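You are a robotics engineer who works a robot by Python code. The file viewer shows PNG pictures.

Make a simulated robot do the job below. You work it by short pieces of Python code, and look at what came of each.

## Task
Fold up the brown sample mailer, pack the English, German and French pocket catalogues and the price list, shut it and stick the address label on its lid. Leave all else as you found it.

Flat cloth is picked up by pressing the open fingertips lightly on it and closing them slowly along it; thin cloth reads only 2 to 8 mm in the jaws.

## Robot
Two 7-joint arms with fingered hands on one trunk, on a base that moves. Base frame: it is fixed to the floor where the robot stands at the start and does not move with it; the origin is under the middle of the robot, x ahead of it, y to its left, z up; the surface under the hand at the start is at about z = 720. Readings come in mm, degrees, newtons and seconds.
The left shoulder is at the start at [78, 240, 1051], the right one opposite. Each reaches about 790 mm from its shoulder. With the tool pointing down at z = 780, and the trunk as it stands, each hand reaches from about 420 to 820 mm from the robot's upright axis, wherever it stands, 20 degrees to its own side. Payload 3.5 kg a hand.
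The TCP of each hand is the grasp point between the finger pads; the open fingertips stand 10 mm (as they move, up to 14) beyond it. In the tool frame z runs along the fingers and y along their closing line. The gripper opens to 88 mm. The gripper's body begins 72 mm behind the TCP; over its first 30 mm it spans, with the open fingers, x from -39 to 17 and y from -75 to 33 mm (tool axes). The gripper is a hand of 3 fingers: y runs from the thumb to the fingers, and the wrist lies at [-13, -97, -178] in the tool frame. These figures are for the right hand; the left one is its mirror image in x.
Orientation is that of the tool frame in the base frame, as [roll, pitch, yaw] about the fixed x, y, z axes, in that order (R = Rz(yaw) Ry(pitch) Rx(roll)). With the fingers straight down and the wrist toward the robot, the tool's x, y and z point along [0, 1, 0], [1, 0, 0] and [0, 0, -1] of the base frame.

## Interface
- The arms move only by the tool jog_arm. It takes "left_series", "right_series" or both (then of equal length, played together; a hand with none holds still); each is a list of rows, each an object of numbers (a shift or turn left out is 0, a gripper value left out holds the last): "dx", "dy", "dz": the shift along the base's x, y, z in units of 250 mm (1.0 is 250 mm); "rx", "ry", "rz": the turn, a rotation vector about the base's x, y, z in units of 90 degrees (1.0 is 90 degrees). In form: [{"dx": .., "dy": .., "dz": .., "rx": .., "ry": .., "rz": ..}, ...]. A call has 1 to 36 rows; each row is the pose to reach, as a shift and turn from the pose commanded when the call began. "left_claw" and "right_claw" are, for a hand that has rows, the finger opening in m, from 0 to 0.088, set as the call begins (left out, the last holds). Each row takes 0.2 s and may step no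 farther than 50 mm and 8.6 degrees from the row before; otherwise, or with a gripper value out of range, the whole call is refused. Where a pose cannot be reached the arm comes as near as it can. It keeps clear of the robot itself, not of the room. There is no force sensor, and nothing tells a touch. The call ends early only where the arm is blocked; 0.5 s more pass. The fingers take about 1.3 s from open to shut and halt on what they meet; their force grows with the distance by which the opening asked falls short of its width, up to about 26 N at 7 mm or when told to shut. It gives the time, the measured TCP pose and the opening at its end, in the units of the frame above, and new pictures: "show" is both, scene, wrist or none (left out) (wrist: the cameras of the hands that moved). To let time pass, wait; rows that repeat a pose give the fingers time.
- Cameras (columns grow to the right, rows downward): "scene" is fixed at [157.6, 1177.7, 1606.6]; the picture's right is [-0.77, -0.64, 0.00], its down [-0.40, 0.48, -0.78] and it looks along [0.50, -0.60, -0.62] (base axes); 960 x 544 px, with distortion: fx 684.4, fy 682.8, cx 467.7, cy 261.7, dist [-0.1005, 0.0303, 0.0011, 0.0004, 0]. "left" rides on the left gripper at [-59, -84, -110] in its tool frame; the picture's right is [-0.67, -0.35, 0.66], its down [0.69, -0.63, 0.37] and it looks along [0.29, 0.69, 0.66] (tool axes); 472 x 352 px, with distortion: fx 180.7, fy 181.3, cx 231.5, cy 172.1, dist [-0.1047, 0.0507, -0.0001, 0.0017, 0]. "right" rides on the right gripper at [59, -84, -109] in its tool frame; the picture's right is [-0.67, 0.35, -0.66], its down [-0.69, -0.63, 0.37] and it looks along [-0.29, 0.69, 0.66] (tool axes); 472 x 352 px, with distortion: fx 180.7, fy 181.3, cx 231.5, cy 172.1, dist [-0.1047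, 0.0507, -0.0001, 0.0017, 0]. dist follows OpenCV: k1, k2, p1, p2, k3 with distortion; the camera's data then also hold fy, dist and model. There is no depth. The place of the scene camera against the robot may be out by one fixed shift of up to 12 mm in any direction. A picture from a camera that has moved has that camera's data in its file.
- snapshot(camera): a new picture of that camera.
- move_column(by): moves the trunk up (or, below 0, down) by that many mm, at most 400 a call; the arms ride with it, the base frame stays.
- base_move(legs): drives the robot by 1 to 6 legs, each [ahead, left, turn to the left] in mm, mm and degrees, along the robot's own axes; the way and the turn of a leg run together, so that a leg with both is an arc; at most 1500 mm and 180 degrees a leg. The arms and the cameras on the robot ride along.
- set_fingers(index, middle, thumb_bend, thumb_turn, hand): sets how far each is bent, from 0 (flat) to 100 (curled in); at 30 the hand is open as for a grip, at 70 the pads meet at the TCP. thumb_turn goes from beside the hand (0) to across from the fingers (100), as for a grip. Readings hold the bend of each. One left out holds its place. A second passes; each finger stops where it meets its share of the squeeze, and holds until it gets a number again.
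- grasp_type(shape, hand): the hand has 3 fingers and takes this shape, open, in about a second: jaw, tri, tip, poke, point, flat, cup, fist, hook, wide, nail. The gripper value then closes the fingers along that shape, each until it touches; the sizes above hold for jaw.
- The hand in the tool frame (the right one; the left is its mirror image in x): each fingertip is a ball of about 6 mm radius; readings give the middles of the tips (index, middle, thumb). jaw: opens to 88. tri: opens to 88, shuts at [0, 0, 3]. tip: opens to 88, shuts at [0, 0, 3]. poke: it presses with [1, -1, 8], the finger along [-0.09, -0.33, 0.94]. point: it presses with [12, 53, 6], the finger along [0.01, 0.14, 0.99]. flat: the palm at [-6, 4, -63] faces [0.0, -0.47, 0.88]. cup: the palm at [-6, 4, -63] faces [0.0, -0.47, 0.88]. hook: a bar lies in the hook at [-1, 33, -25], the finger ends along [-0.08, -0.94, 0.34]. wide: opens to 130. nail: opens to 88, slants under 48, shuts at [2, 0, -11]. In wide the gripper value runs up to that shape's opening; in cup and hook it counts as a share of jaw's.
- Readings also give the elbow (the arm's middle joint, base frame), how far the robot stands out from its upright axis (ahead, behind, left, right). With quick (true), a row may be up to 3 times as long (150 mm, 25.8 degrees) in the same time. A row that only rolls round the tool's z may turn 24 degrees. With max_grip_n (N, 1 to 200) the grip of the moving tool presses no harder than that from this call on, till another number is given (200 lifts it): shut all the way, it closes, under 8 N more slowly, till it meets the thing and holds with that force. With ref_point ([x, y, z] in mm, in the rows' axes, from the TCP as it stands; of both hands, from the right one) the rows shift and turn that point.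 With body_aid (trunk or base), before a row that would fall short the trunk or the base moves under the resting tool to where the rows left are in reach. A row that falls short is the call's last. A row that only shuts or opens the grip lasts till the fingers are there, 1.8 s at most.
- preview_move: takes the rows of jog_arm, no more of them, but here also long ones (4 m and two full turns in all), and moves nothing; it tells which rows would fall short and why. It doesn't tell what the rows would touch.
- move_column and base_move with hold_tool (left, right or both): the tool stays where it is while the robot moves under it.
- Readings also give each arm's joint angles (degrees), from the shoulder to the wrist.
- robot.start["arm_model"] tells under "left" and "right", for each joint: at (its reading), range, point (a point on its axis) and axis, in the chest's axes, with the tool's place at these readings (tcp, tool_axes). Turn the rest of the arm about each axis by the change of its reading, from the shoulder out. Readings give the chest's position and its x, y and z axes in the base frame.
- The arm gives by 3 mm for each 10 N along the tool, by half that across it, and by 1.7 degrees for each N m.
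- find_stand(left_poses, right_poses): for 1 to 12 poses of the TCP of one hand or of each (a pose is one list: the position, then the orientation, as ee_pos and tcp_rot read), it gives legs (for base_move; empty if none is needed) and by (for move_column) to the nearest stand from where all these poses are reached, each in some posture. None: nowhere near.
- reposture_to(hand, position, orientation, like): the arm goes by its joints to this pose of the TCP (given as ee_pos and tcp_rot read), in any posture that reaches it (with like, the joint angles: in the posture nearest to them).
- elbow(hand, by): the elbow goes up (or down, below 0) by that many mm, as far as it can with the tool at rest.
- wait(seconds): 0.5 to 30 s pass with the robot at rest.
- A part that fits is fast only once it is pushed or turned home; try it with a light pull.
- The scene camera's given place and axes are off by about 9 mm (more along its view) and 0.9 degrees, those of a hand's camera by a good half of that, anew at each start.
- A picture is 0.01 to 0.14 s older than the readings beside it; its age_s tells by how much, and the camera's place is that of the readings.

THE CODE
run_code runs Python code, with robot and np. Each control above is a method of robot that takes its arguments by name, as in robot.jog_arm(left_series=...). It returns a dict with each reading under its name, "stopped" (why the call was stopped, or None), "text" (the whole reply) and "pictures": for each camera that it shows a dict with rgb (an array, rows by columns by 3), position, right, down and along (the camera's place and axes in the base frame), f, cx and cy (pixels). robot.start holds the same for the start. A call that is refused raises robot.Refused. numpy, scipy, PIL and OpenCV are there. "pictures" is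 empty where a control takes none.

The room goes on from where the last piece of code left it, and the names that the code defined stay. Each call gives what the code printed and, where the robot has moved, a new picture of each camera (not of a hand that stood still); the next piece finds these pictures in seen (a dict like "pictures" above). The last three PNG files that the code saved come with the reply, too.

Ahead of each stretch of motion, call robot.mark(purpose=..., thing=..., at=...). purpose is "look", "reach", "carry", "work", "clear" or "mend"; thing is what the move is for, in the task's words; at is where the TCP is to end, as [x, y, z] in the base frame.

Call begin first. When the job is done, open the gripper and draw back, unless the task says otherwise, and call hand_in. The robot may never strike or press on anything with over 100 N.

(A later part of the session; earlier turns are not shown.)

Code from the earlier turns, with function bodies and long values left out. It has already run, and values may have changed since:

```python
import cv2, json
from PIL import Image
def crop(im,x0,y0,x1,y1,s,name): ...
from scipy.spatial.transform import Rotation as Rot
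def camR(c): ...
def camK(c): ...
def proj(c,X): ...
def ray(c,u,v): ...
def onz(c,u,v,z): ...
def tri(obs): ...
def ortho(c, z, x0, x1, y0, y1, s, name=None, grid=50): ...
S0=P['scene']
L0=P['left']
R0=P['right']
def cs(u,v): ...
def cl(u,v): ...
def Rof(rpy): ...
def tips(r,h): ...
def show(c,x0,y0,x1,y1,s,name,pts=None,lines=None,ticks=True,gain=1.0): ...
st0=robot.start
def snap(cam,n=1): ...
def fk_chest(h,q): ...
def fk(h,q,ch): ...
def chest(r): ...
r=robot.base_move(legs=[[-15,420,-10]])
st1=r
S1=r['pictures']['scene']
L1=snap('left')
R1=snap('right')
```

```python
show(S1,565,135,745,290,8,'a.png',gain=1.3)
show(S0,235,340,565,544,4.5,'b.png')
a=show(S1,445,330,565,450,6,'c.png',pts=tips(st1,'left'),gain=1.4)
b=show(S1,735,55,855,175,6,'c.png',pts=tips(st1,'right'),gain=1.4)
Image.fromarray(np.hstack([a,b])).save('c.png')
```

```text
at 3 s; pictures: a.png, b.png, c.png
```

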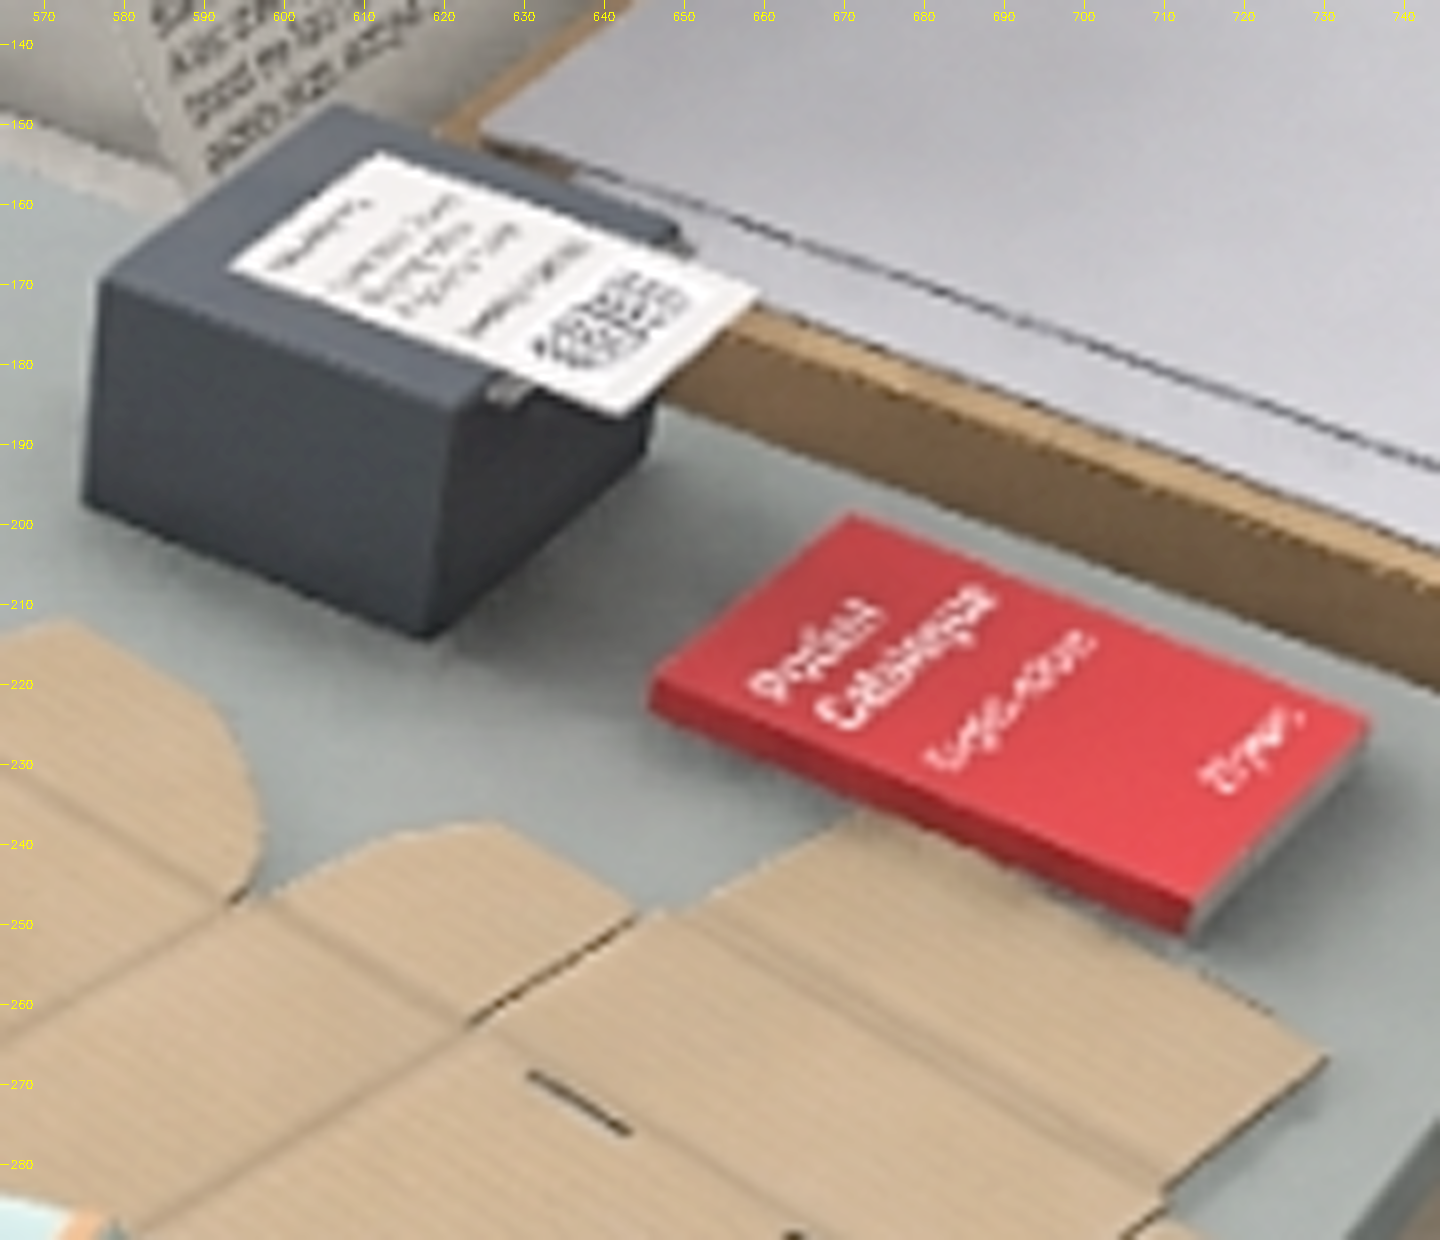

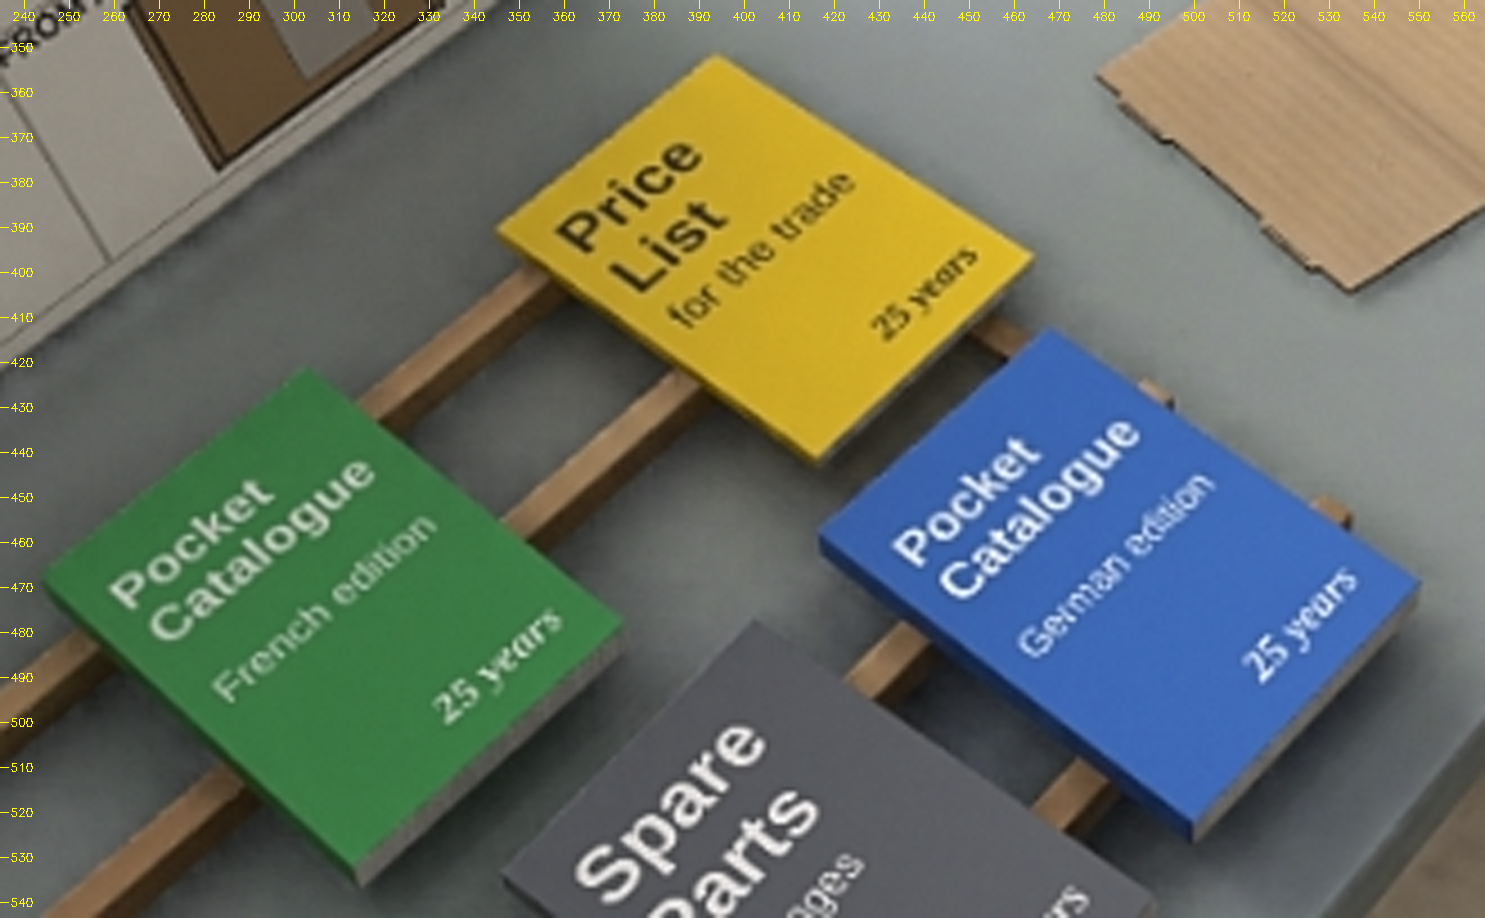

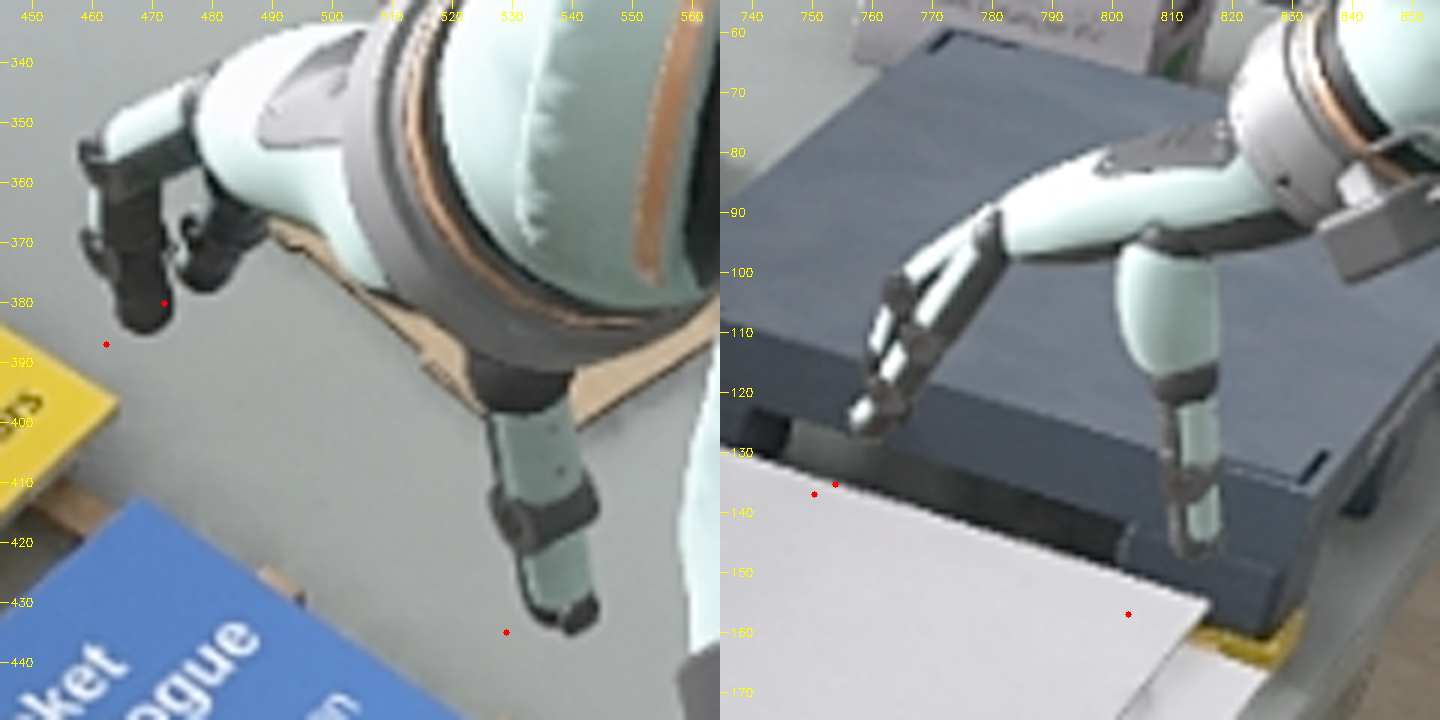

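```python
from scipy.optimize import least_squares
OBS=[]
def add(c,kind,crop_,d):
    x0,y0,s=crop_
    for k,(u,v) in d.items(): OBS.append((c,kind,k,(u+.5)/s-.5+x0,(v+.5)/s-.5+y0))
add(S0,'scene',(440,195,8),dict(lfLf=(105,655),lfLn=(243,762),hinL=(620,776),hinR=(1228,423),lfRf=(1072,138),lfRn=(1210,222),lidL=(238,482),lidR=(808,186),beL=(420,972),cFL=(802,951)))
add(S0,'scene',(470,290,8),dict(sFL=(695,272),sNL=(957,466),cNL=(1072,570),inFL=(68,535),inNL=(520,915),feL=(1033,883),feL2=(1172,858),frL=(1335,765),swNL=(820,747)))
add(S0,'scene',(585,220,8),dict(sFR=(419,421),sNR=(680,584),cFR=(310,348),cNR=(818,657),inNR=(1168,378),feR=(1184,640),feR2=(1168,722),frR=(1072,818),swNR=(1008,527),beR=(337,143)))
add(R1,'right',(0,0,7),dict(hinL=(247,82),hinR=(875,695),lidL=(738,146),lidR=(1132,574),lfRf=(1198,720),lfRn=(1120,768),beR=(997,897),cFR=(711,798),sFR=(584,842),sNR=(250,974),cNR=(42,1068),swNR=(408,1303),inNR=(708,1493),feR=(78,1465)))
add(R1,'right',(120,80,8),dict(rFL=(376,519),rFR=(643,736),rNL=(68,928),rNR=(435,1158),pbNL=(432,407),pbNR=(703,626),ptFL=(660,118),ptNL=(540,282),ptNR=(840,525),lFL=(690,189),lFR=(858,348),lNL=(549,393),lNR=(757,563),tab=(965,195)))
add(L1,'left',(280,0,8),dict(lfLf=(86,470),lfLn=(170,500),hinL=(435,383),lidL=(170,310),beL=(286,598),cFL=(596,450),sFL=(728,461),sNL=(1053,517),cNL=(1237,567),inFL=(205,858),inNL=(548,1094),feL=(1137,946),feL2=(1405,858),swNL=(850,868)))
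add(L0,'left',(205,45,7),dict(lfRf=(694,46),lfRn=(757,90),lidR=(530,140),hinR=(694,269),beR=(914,130),cFR=(815,343),sFR=(869,404),sNR=(1024,547),lidL=(217,430),lfLf=(134,556),lfLn=(157,620),hinL=(287,610),beL=(167,756),cFL=(314,736),sFL=(349,797),sNL=(415,960),cNL=(443,1051),inFL=(62,958),inNL=(122,1234),feL=(329,1290),feL2=(405,1294),frL=(526,1243),swNL=(272,1160)))
add(L0,'left',(300,0,8),dict(ptFL=(10,92),ptNL=(250,88),pbFL=(86,284),pbNL=(318,312),rFL=(497,270),rNL=(1243,292),rFLb=(508,308),rNLb=(1222,348),cNR=(522,1070),swNR=(896,843),feR=(1116,994),feR2=(1006,1128),frR=(762,1280)))
add(L1,'left',(180,110,6),dict(yFR=(445,69),yFL=(306,251),yNL=(490,424),yNR=(675,196),bFR=(675,274),bFL=(476,500),bNL=(777,846),bNR=(1068,556),gNR=(345,580),kFR=(433,583)))
add(S1,'scene',(565,135,8),dict(ptFL=(101,277),ptNL=(454,408),ptFR=(337,103),ptNR=(680,226),pbFL=(82,502),pbNL=(428,641),pbNR=(647,455),lFL=(228,267),lFR=(380,152),lNL=(620,415),lNR=(761,291),rFL=(650,677),rFR=(852,511),rNR=(1371,718),rNL=(1189,902),rFLb=(648,710),rNLb=(1185,937)))
add(S0,'scene',(235,340,4.5),dict(yFR=(716,53),yFL=(496,228),yNL=(817,459),yNR=(1035,256),bFR=(1049,326),bFL=(819,532),bNL=(1193,822),bNR=(1421,581),gNR=(623,622),kFR=(756,619)))
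add(R0,'right',(0,0,4),dict(lNR=(362,175),lFR=(540,150),ptNR=(460,208),ptFR=(600,181),pbNR=(437,305),rFR=(315,317),rFL=(58,75),tab=(770,228),pbNL=(222,105)))
add(S0,'scene',(430,130,4),dict(tab=(368,39)))
FIX=[]  # (cam,kind,X,u,v,sigma)
t=tips(st0,'left');FIX+=[(S0,'scene',t[1],677.3,261.5,1.5),(S0,'scene',t[2],750.5,288,1.5),(L0,'left',t[0],219.3,163.8,1),(L0,'left',t[1],211,173.5,1),(L0,'left',t[2],261,263,2)]
t=tips(st0,'right');FIX+=[(S0,'scene',t[0],798.5,62,1.5),(S0,'scene',t[2],848.5,74.5,1.5),(R0,'right',t[0],240.6,171.4,1),(R0,'right',t[1],249,181,1),(R0,'right',t[2],197.5,275,2.5)]
t=tips(st1,'left');FIX+=[(S1,'scene',t[1],468.7,380.5,1.5),(S1,'scene',t[0],478.5,374,1.5),(S1,'scene',t[2],538,430,1.5)]
t=tips(st1,'right');FIX+=[(S1,'scene',t[0],759.5,124.5,1.5),(S1,'scene',t[2],814,144.5,1.5)]
CAL={'scene':np.zeros(6),'left':np.zeros(6),'right':np.zeros(6)}
def fixc(c,kind,cal=None):
    p=(cal or CAL)[kind]; R=camR(c); U,_,Vt=np.linalg.svd(R);R=U@Vt
    d=dict(c); d['position']=c['position']+R.T@p[:3]
    R2=Rot.from_rotvec(np.radians(p[3:])).as_matrix()@R
    d['right'],d['down'],d['along']=R2; return d
def bundle(extra=None):
    names=sorted({o[2] for o in OBS}); ix={n:i for i,n in enumerate(names)}
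    X0=np.array([tri([(fixc(o[0],o[1]),o[3],o[4]) for o in OBS if o[2]==n])[0] for n in names])
    cams={}
    for o in OBS: cams.setdefault(id(o[0]),[o[0],o[1],[],[]]); cams[id(o[0])][2].append(ix[o[2]]); cams[id(o[0])][3].append(o[3:5])
    def f(x):
        cal={'scene':x[:6],'left':x[6:12],'right':x[12:18]};X=x[18:].reshape(-1,3);res=[]
        for c,kind,ii,uv in cams.values(): res.append(((proj(fixc(c,kind,cal),X[ii])-np.array(uv))/0.4).ravel())
        for c,kind,Xf,u,v,s in FIX: res.append((proj(fixc(c,kind,cal),Xf)-[u,v])/s)
        res.append(x[:18]/np.array([10,10,12,.7,.7,.7]+[4,4,4,.5,.5,.5]*2))
        z=X[[ix[n] for n in('sFL','sFR','sNL','sNR')],2];res.append((z-z.mean())/0.3)
        z2=X[[ix[n] for n in('pbNL','pbNR','pbFL','tab')],2];res.append((z2-z.mean()+2)/1.0)
        if extra: res.append(extra(dict(zip(names,X))))
        return np.concatenate(res)
    s=least_squares(f,np.concatenate([CAL['scene'],CAL['left'],CAL['right'],X0.ravel()]),loss='soft_l1')
    CAL.update({'scene':s.x[:6],'left':s.x[6:12],'right':s.x[12:18]})
    cov=np.linalg.inv(s.jac.T@s.jac); sd=np.sqrt(np.diag(cov))
    print('rms',np.sqrt(np.mean(s.fun**2)),{k:v.round(2) for k,v in CAL.items()},sd[:18].round(2))
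    return dict(zip(names,s.x[18:].reshape(-1,3))),dict(zip(names,sd[18:].reshape(-1,3)))
PT,SD=bundle()
for n in PT: print(n,PT[n].round(1),SD[n].round(1))
for c,kind,Xf,u,v,s in FIX: print(kind,(proj(fixc(c,kind),Xf)-[u,v]).round(1))
```

```text
rms 0.6625949578430106 {'scene': array([ 7.42, 10.55, 19.5 ,  0.  ,  0.85, -0.59]), 'left': array([ 2.61, -1.74, -4.83,  0.79, -0.25, -0.1 ]), 'right': array([ 1.09, -5.65,  4.02, -0.1 ,  0.55,  0.09])} [2.37 2.2  2.38 0.13 0.13 0.1  0.95 0.85 1.3  0.15 0.2  0.09 1.01 1.17
 1.48 0.18 0.22 0.11]
bFL [575.4 796.8 807.5] [1.5 1.1 2. ]
bFR [572.2 692.7 807. ] [1.8 1.3 2.5]
bNL [428.3 802.2 808.9] [1.2 1.  1.9]
bNR [424.7 698.  809.2] [1.1 1.  2.1]
beL [686.6 492.2 782.4] [1.5 1.4 1.8]
beR [620.2 150.7 784.2] [1.3 1.2 1.6]
cFL [626.7 436.1 783.2] [1.3 1.3 1.6]
cFR [585.8 224.8 783.6] [1.4 1.1 1.5]
cNL [482.3 463.6 784.8] [1.2 1.2 1.4]
cNR [441.8 252.1 784.8] [1.  0.9 1.2]
feL [446.6 537.8 784. ] [1.1 1.  1.3]
feL2 [428.7 515.5 784.2] [1.1 1.1 1.2]
feR [381.5 194.9 784. ] [1.  0.9 1.2]
feR2 [373.6 221.1 783.2] [1.2 1.4 2. ]
frL [417.4 475.3 783.3] [1.2 1.2 1.5]
frR [377.2 263.3 783.7] [1.1 1.1 1.7]
gNR [599.4 855.9 805.5] [1.8 1.2 2.3]
hinL [692.2 415.  783.5] [1.2 1.3 1.4]
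hinR [654.9 219.8 783.9] [1.5 1.2 1.5]
inFL [645.1 580.4 783. ] [1.5 1.3 1.8]
inNL [517.1 603.8 783.3] [1.2 1.1 1.6]
inNR [422.  107.9 783.2] [1.1 1.  1.5]
kFR [570.  829.8 804.4] [1.5 1.1 2. ]
lFL [754.2  71.4 855.7] [1.6 1.5 1.7]
lFR [752.6  -4.4 855.9] [1.4 1.3 1.5]
lNL [640.1  71.  854.9] [1.3 1.3 1.5]
lNR [641.1  -6.1 854.5] [1.  1.1 1.3]
lfLf [810.  453.4 781.9] [1.8 1.6 2.1]
lfLn [761.3 462.1 781.3] [1.6 1.5 1.9]
lfRf [749.2 142.2 784. ] [1.6 1.4 1.8]
lfRn [702.3 150.7 782.7] [1.5 1.3 1.7]
lidL [826.1 386.  783.4] [1.5 1.4 1.6]
lidR [792.7 199.1 782. ] [1.6 1.3 1.7]
pbFL [778.5  92.9 783.1] [1.8 1.7 1.4]
pbNL [673.6  91.8 783.4] [1.2 1.2 1.2]
pbNR [673.3 -23.9 783. ] [1.6 1.6 1.3]
ptFL [779.2  92.3 852.5] [1.6 1.3 1.6]
ptFR [778.8 -25.6 852.8] [1.3 1.3 1.5]
ptNL [676.2  91.4 852.3] [1.6 1.3 1.7]
ptNR [675.  -26.  852.9] [1.2 1.2 1.4]
rFL [614.4  86.1 795.7] [1.1 1.2 1.2]
rFLb [613.3  86.2 785.4] [1.8 1.9 2. ]
rFR [610.5 -18.5 792.4] [1.2 1.2 1.4]
rNL [467.3  88.5 795.6] [1.1 1.1 1.5]
rNLb [466.6  89.5 786.1] [1.5 2.1 2.3]
rNR [464.3 -14.9 793.3] [1.3 1.6 2.1]
sFL [589.5 439.9 784.9] [1.1 1.1 1.1]
sFR [550.8 234.4 784.9] [1.1 1.  1.1]
sNL [515.7 453.6 785. ] [1.  1.1 1.1]
sNR [476.7 249.  785. ] [1.  0.9 1.1]
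swNL [496.6 534.7 784.4] [1.1 1.1 1.4]
swNR [429.  180.9 782.5] [1.  0.9 1.3]
tab [1020.8  -45.7  782.8] [2.1 2.  1.5]
yFL [744.5 774.8 801.7] [2.2 1.3 2.4]
yFR [744.6 670.3 801.5] [2.4 1.6 2.6]
yNL [597.7 774.5 801. ] [1.6 1.1 2.1]
yNR [598.7 668.7 799.6] [1.9 1.4 2.6]
scene [-0.1  1.2]
scene [-0.6 -0.2]
left [ 0.  -0.4]
left [ 0.3 -0.1]
left [-1.6 -4.6]
scene [2.3 0.9]
scene [ 1.  -0.2]
right [0.6 1.1]
right [0. 1.]
right [0.1 1. ]
scene [-1.8  0.3]
scene [-1.6 -0.3]
scene [-2.5 -0.9]
scene [1.2 0.7]
scene [0.6 0.2]
at 3 s; pictures: none, as the robot has not moved
```

```python
def extra(P_):
    res=[]
    for b in 'byr':
        for a,c,L in(('FL','FR',105),('NL','NR',105),('FL','NL',148),('FR','NR',148)):
            res.append((np.linalg.norm(P_[b+a]-P_[b+c])-L)/0.8)
    return np.array(res)
PT,SD=bundle(extra)
Oc=np.mean([PT[n] for n in('sFL','sFR','sNL','sNR')],0)
vv=(PT['sFL']+PT['sNL']+PT['cFL']+PT['cNL']+PT['inNL']-PT['sFR']-PT['sNR']-PT['cFR']-PT['cNR']-PT['inNR'])
yaw=np.degrees(np.arctan2(-vv[0],vv[1]));print(Oc,yaw)
class Box:
    def __init__(s,x,y,yaw,z): s.o=np.array([x,y,z],float);s.yaw=yaw;s.R=Rof([0,0,yaw])
    def W(s,p): return np.asarray(p,float)@s.R.T+s.o
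    def L(s,p): return (np.asarray(p,float)-s.o)@s.R
ZT=781.0
B=Box(Oc[0],Oc[1],yaw,ZT)
for n in PT: print(n,PT[n].round(1),B.L(PT[n]).round(1))
def orthoB(c,B,w,u0,u1,v0,v1,s,name=None,grid=20):
    us=u1-np.arange(int((u1-u0)*s))/s; vs=v1-np.arange(int((v1-v0)*s))/s
    V,U=np.meshgrid(vs,us)
    uv=np.nan_to_num(proj(c,B.W(np.stack([U,V,np.full_like(U,w)],-1))).astype(np.float32),nan=-10)
    o=cv2.remap(c['rgb'],uv[...,0],uv[...,1],cv2.INTER_CUBIC);o2=o.copy()
    for x in range(int(np.ceil(u0/grid))*grid,int(u1),grid):
        r=int(round((u1-x)*s)); cv2.line(o2,(0,r),(o.shape[1],r),(0,255,255),1)
        for q in(o,o2): cv2.putText(q,str(x),(2,r-2),0,0.4,(255,255,0),1)
    for y in range(int(np.ceil(v0/grid))*grid,int(v1),grid):
        r=int(round((v1-y)*s)); cv2.line(o2,(r,0),(r,o.shape[0]),(0,255,255),1)
        for q in(o,o2): cv2.putText(q,str(y),(r+2,12),0,0.4,(255,255,0),1)
    o=cv2.addWeighted(o,0.8,o2,0.2,0)
    if name: Image.fromarray(o).save(name)
    return o
orthoB(fixc(S0,'scene'),B,Oc[2]-ZT,-190,370,-290,290,2.5,'a.png')
orthoB(fixc(R1,'right'),B,Oc[2]-ZT,-190,200,-330,0,4,'b.png')
orthoB(fixc(L0,'left'),B,Oc[2]-ZT,-190,370,-290,290,2.5,'c.png');
```

```text
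rms 0.6622410409798518 {'scene': array([ 7.720e+00,  1.018e+01,  1.843e+01,  1.000e-02,  8.800e-01,
       -6.100e-01]), 'left': array([ 2.69, -1.63, -4.77,  0.77, -0.25, -0.09]), 'right': array([ 0.73, -5.99,  3.41, -0.03,  0.46,  0.08])} [2.36 2.12 2.16 0.13 0.13 0.1  0.94 0.85 1.28 0.15 0.19 0.09 0.98 1.18
 1.43 0.17 0.2  0.11]
[533.24144173 344.17201504 784.93337817] -10.848430927265658
bFL [576.  796.9 806.9] [-43.3 452.7  25.9]
bFR [573.  692.2 806. ] [-26.5 349.3  25. ]
bNL [428.3 802.4 808.8] [-189.3  430.3   27.8]
bNR [425.  697.7 808.3] [-172.8  326.8   27.3]
beL [686.9 492.1 782.4] [123.1 174.2   1.4]
beR [620.3 150.5 784.2] [ 122.  -173.8    3.2]
cFL [626.9 436.  783.1] [ 74.7 107.9   2.1]
cFR [585.9 224.7 783.6] [  74.2 -107.4    2.6]
cNL [482.4 463.6 784.7] [-72.4 107.7   3.7]
cNR [441.8 252.1 784.9] [ -72.4 -107.7    3.9]
feL [446.6 537.8 784. ] [-121.5  173.8    3. ]
feL2 [428.8 515.5 784.2] [-134.9  148.6    3.2]
feR [381.4 195.  784.2] [-121.  -175.1    3.2]
feR2 [373.6 221.2 783.4] [-133.7 -150.8    2.4]
frL [417.4 475.3 783.3] [-138.4  107.     2.3]
frR [377.1 263.3 783.8] [-138.1 -108.8    2.8]
gNR [599.9 856.  805. ] [-30.9 515.3  24. ]
hinL [692.6 414.7 783.3] [143.2  99.3   2.3]
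hinR [655.1 219.7 783.8] [143.1 -99.3   2.8]
inFL [645.3 580.4 782.9] [ 65.6 253.1   1.9]
inNL [517.2 603.8 783.1] [-64.6 252.    2.1]
inNR [421.9 108.  783.4] [ -64.9 -252.9    2.4]
kFR [570.4 829.9 803.9] [-54.9 484.   22.9]
lFL [754.5  71.  855.7] [ 268.7 -226.6   74.7]
lFR [752.9  -4.7 856. ] [ 281.4 -301.3   75. ]
lNL [640.3  70.8 855. ] [ 156.6 -248.3   74. ]
lNR [641.3  -6.3 854.6] [ 172.  -323.9   73.6]
lfLf [810.5 453.2 781.8] [251.7 159.3   0.8]
lfLn [761.7 462.  781.2] [2.022e+02 1.587e+02 2.000e-01]
lfRf [749.6 141.9 783.8] [ 250.6 -157.9    2.8]
lfRn [702.6 150.4 782.6] [ 202.8 -158.4    1.6]
lidL [826.7 385.7 783.2] [280.4  96.    2.2]
lidR [793.2 198.7 781.9] [282.7 -93.9   0.9]
pbFL [778.8  92.6 783. ] [ 288.5 -200.8    2. ]
pbNL [673.9  91.5 783.3] [ 185.7 -221.7    2.3]
pbNR [673.5 -24.3 783. ] [ 207.1 -335.5    2. ]
ptFL [779.6  92.  852.5] [ 289.4 -201.3   71.5]
ptFR [779.1 -25.8 852.8] [ 311.1 -317.1   71.8]
ptNL [676.4  91.1 852.2] [ 188.2 -221.6   71.2]
ptNR [675.2 -26.2 853. ] [ 209.1 -337.1   72. ]
rFL [614.7  85.9 795.6] [ 128.6 -238.3   14.6]
rFLb [613.4  86.1 785.4] [ 127.3 -238.4    4.4]
rFR [610.9 -18.8 792.2] [ 144.6 -341.9   11.2]
rNL [467.   89.  796.2] [ -17.  -263.1   15.2]
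rNLb [466.6  89.6 786.2] [ -17.5 -262.5    5.2]
rNR [463.7 -15.5 793.3] [  -0.6 -366.3   12.3]
sFL [589.6 439.9 784.9] [ 37.4 104.6   3.9]
sFR [550.9 234.4 784.9] [  38.  -104.5    3.9]
sNL [515.8 453.5 785. ] [-37.7 104.1   4. ]
sNR [476.7 249.  785. ] [ -37.6 -104.1    4. ]
swNL [496.7 534.7 784.3] [-71.8 180.2   3.3]
swNR [429.  181.  782.7] [ -71.7 -179.9    1.7]
tab [1021.5  -46.3  782.8] [ 553.  -291.6    1.8]
yFL [745.8 774.6 800.7] [127.8 462.8  19.7]
yFR [746.1 669.7 800.1] [147.8 359.7  19.1]
yNL [598.  774.5 800.7] [-17.4 434.8  19.7]
yNR [598.2 669.3 800.4] [  2.6 331.5  19.4]
at 3 s; pictures: a.png, b.png, c.png
```

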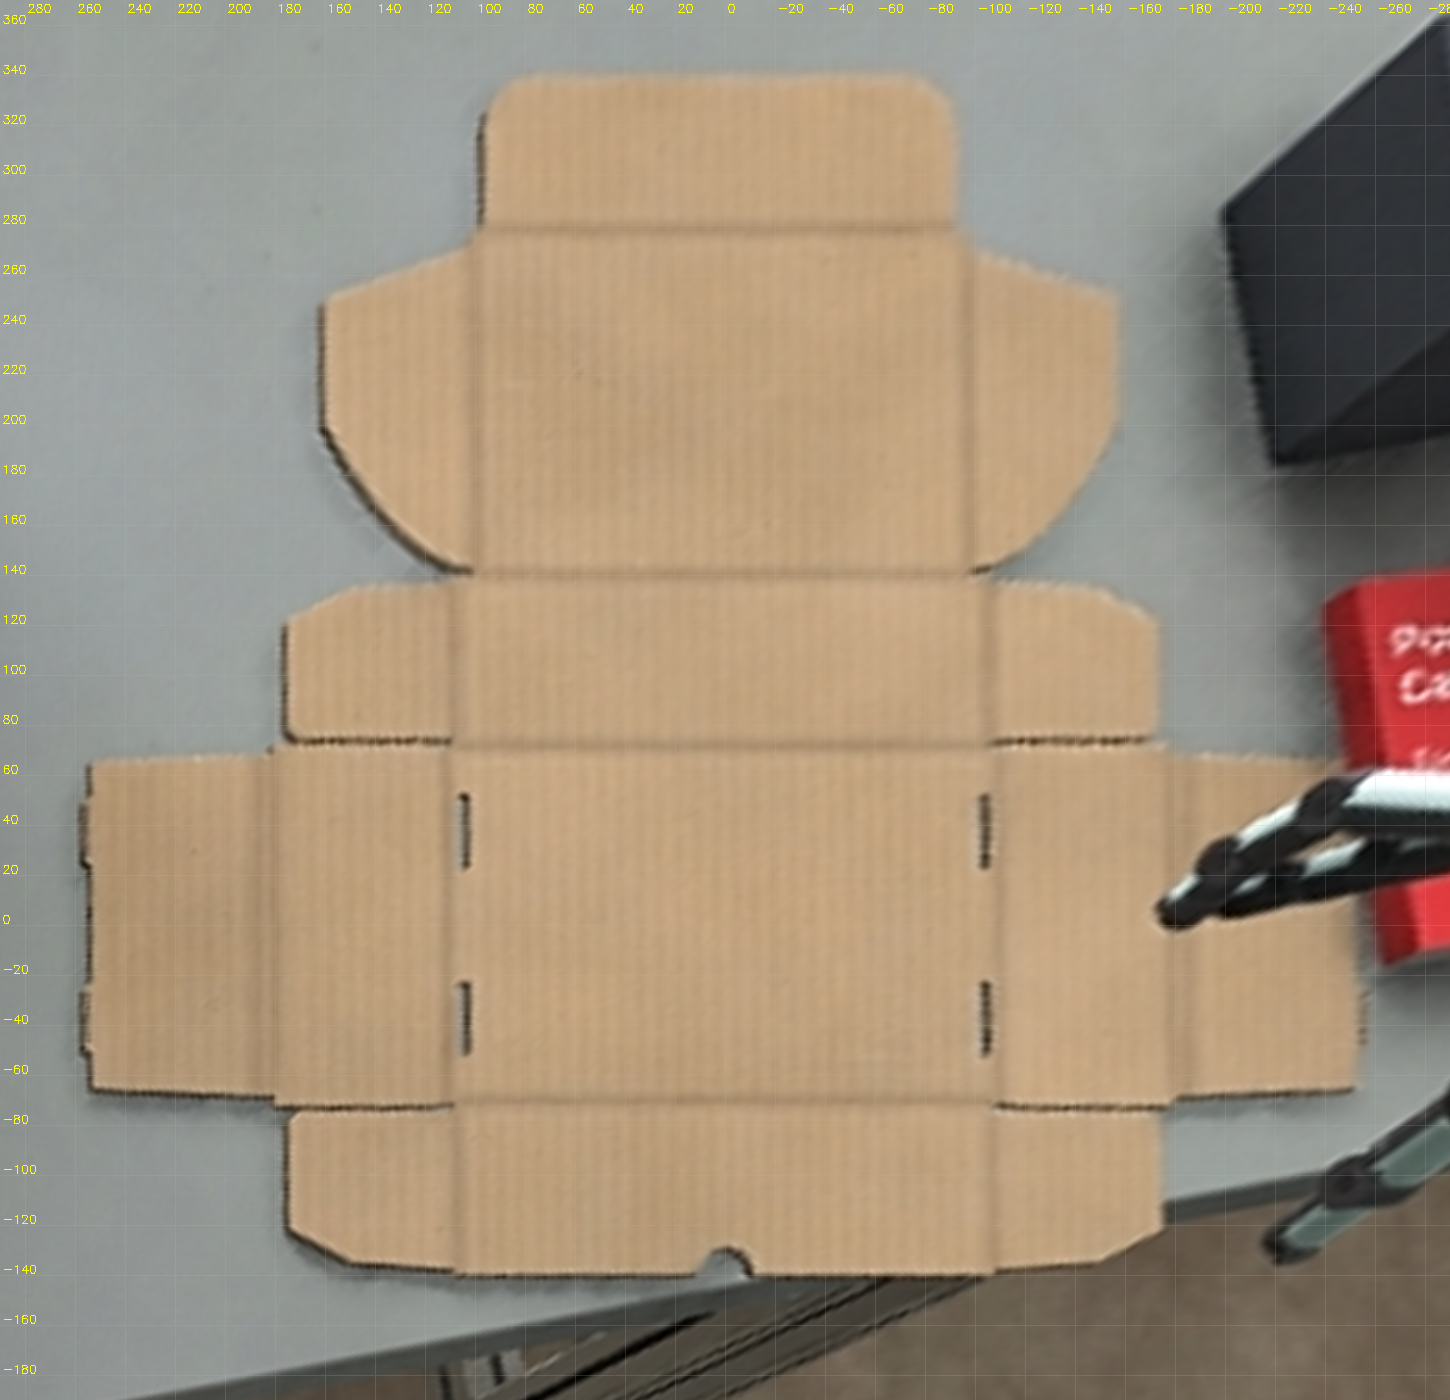

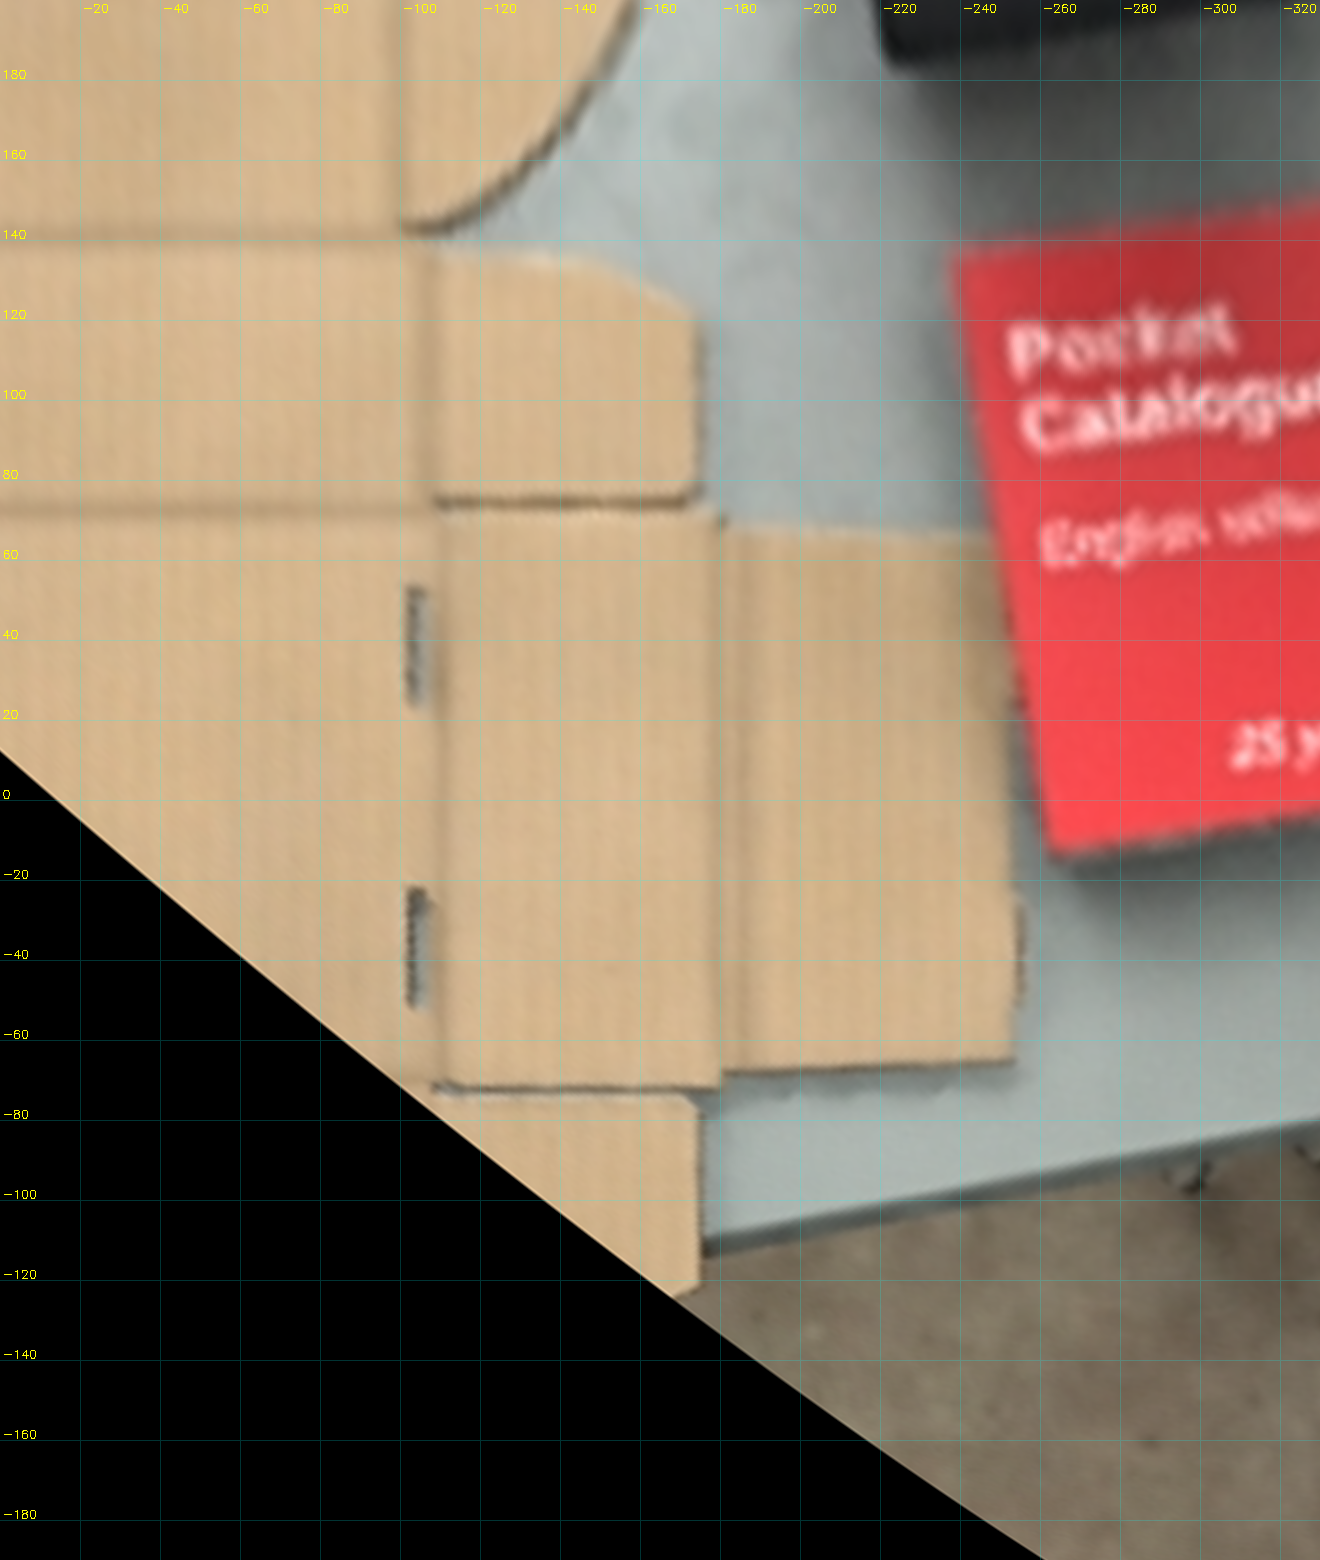

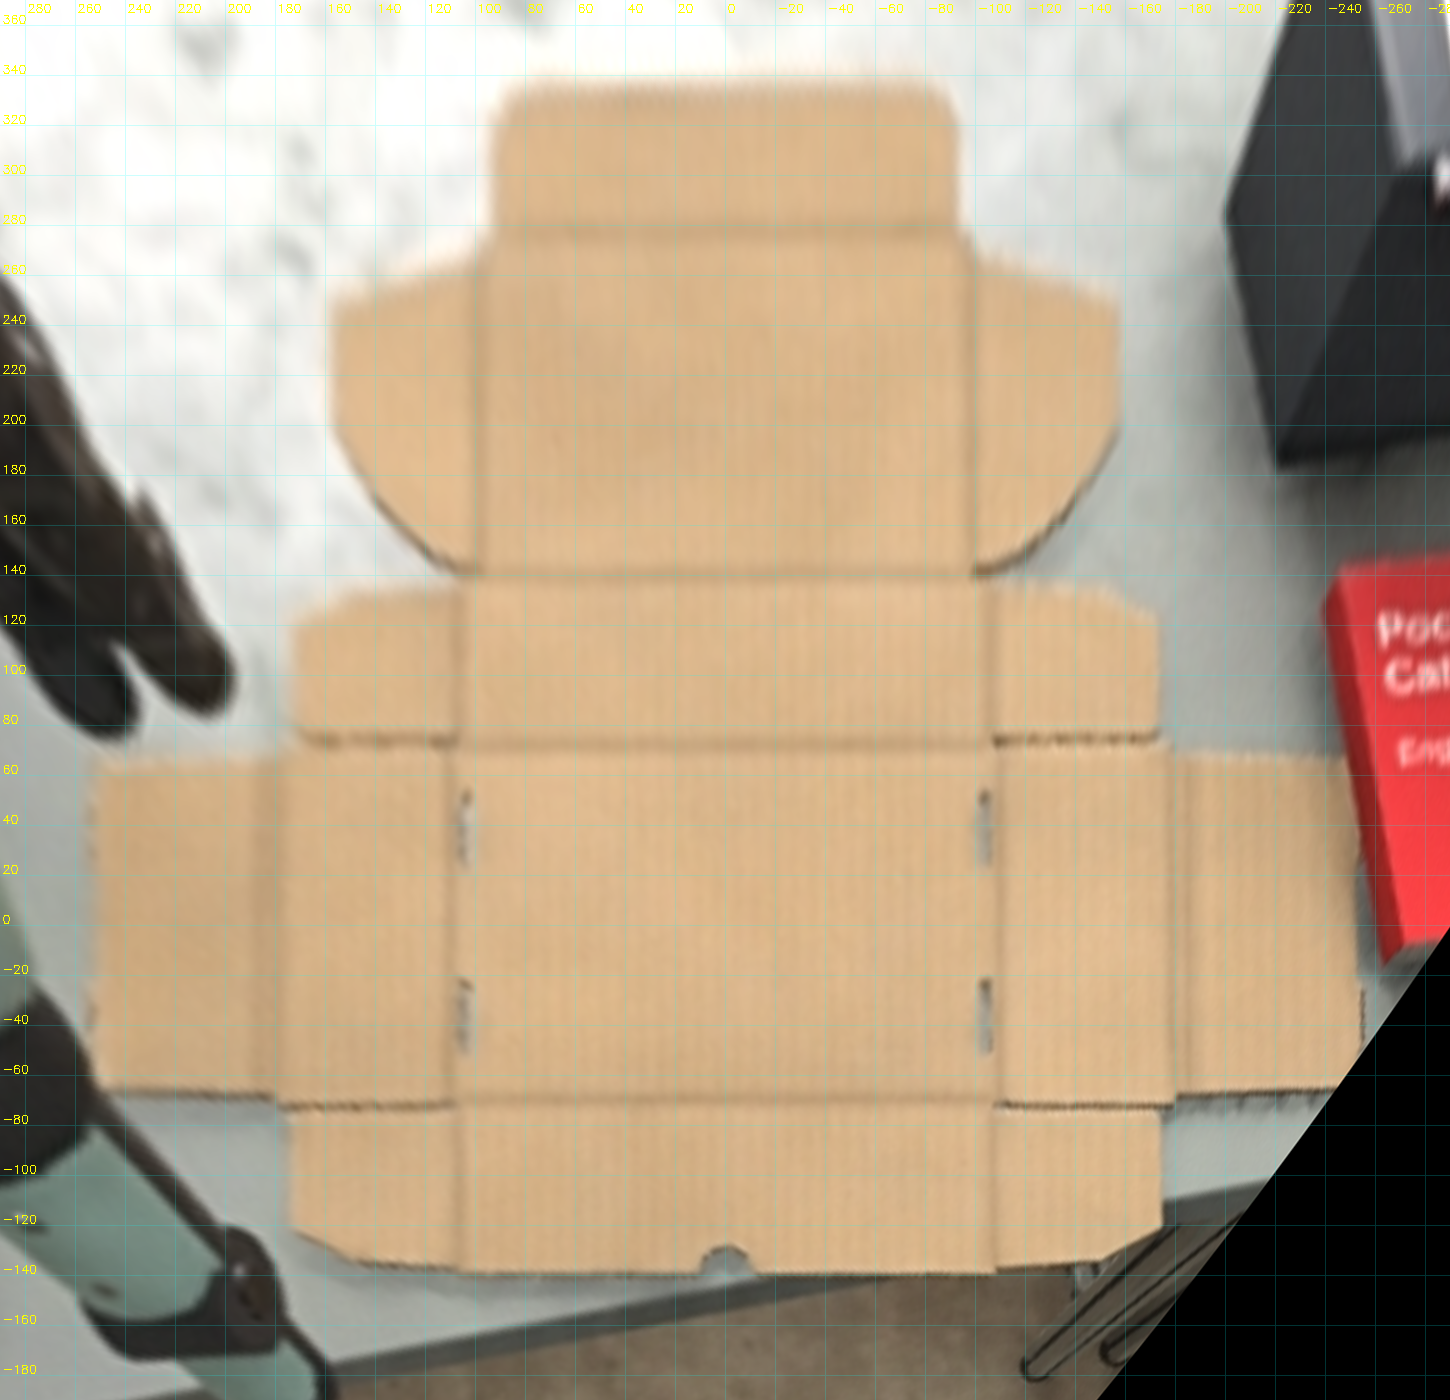

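```python
def orthoT(c,r,h,x,name,s=5):
    p=np.array(r[h+'_ee_pos']);R=Rof(r[h+'_tcp_rot'])
    ys=110-np.arange(int(270*s))/s; zs=-220+np.arange(int(250*s))/s
    Y,Z=np.meshgrid(ys,zs)
    uv=np.nan_to_num(proj(c,np.stack([np.full_like(Y,x),Y,Z],-1)@R.T+p).astype(np.float32),nan=-10)
    o=cv2.remap(c['rgb'],uv[...,0],uv[...,1],cv2.INTER_CUBIC);o=np.clip(255*(o/255.)**(1/1.4),0,255).astype(np.uint8);o2=o.copy()
    for y in range(-160,110,20):
        X=int((110-y)*s);cv2.line(o2,(X,0),(X,o.shape[0]),(0,255,255),1)
        for q in(o,o2):cv2.putText(q,str(y),(X+2,12),0,0.45,(255,0,0),1)
    for z in range(-200,30,20):
        X=int((z+220)*s);cv2.line(o2,(0,X),(o.shape[1],X),(0,255,255),1)
        for q in(o,o2):cv2.putText(q,str(z),(2,X-2),0,0.45,(255,0,0),1)
    Image.fromarray(cv2.addWeighted(o,.7,o2,.3,0)).save(name)
orthoT(fixc(S0,'scene'),st0,'right',0,'a.png',4)
orthoT(fixc(S0,'scene'),st0,'left',5,'b.png',4)
show(R1,170,120,472,352,4,'c.png',gain=1.5);
```

```text
at 3 s; pictures: a.png, b.png, c.png
```

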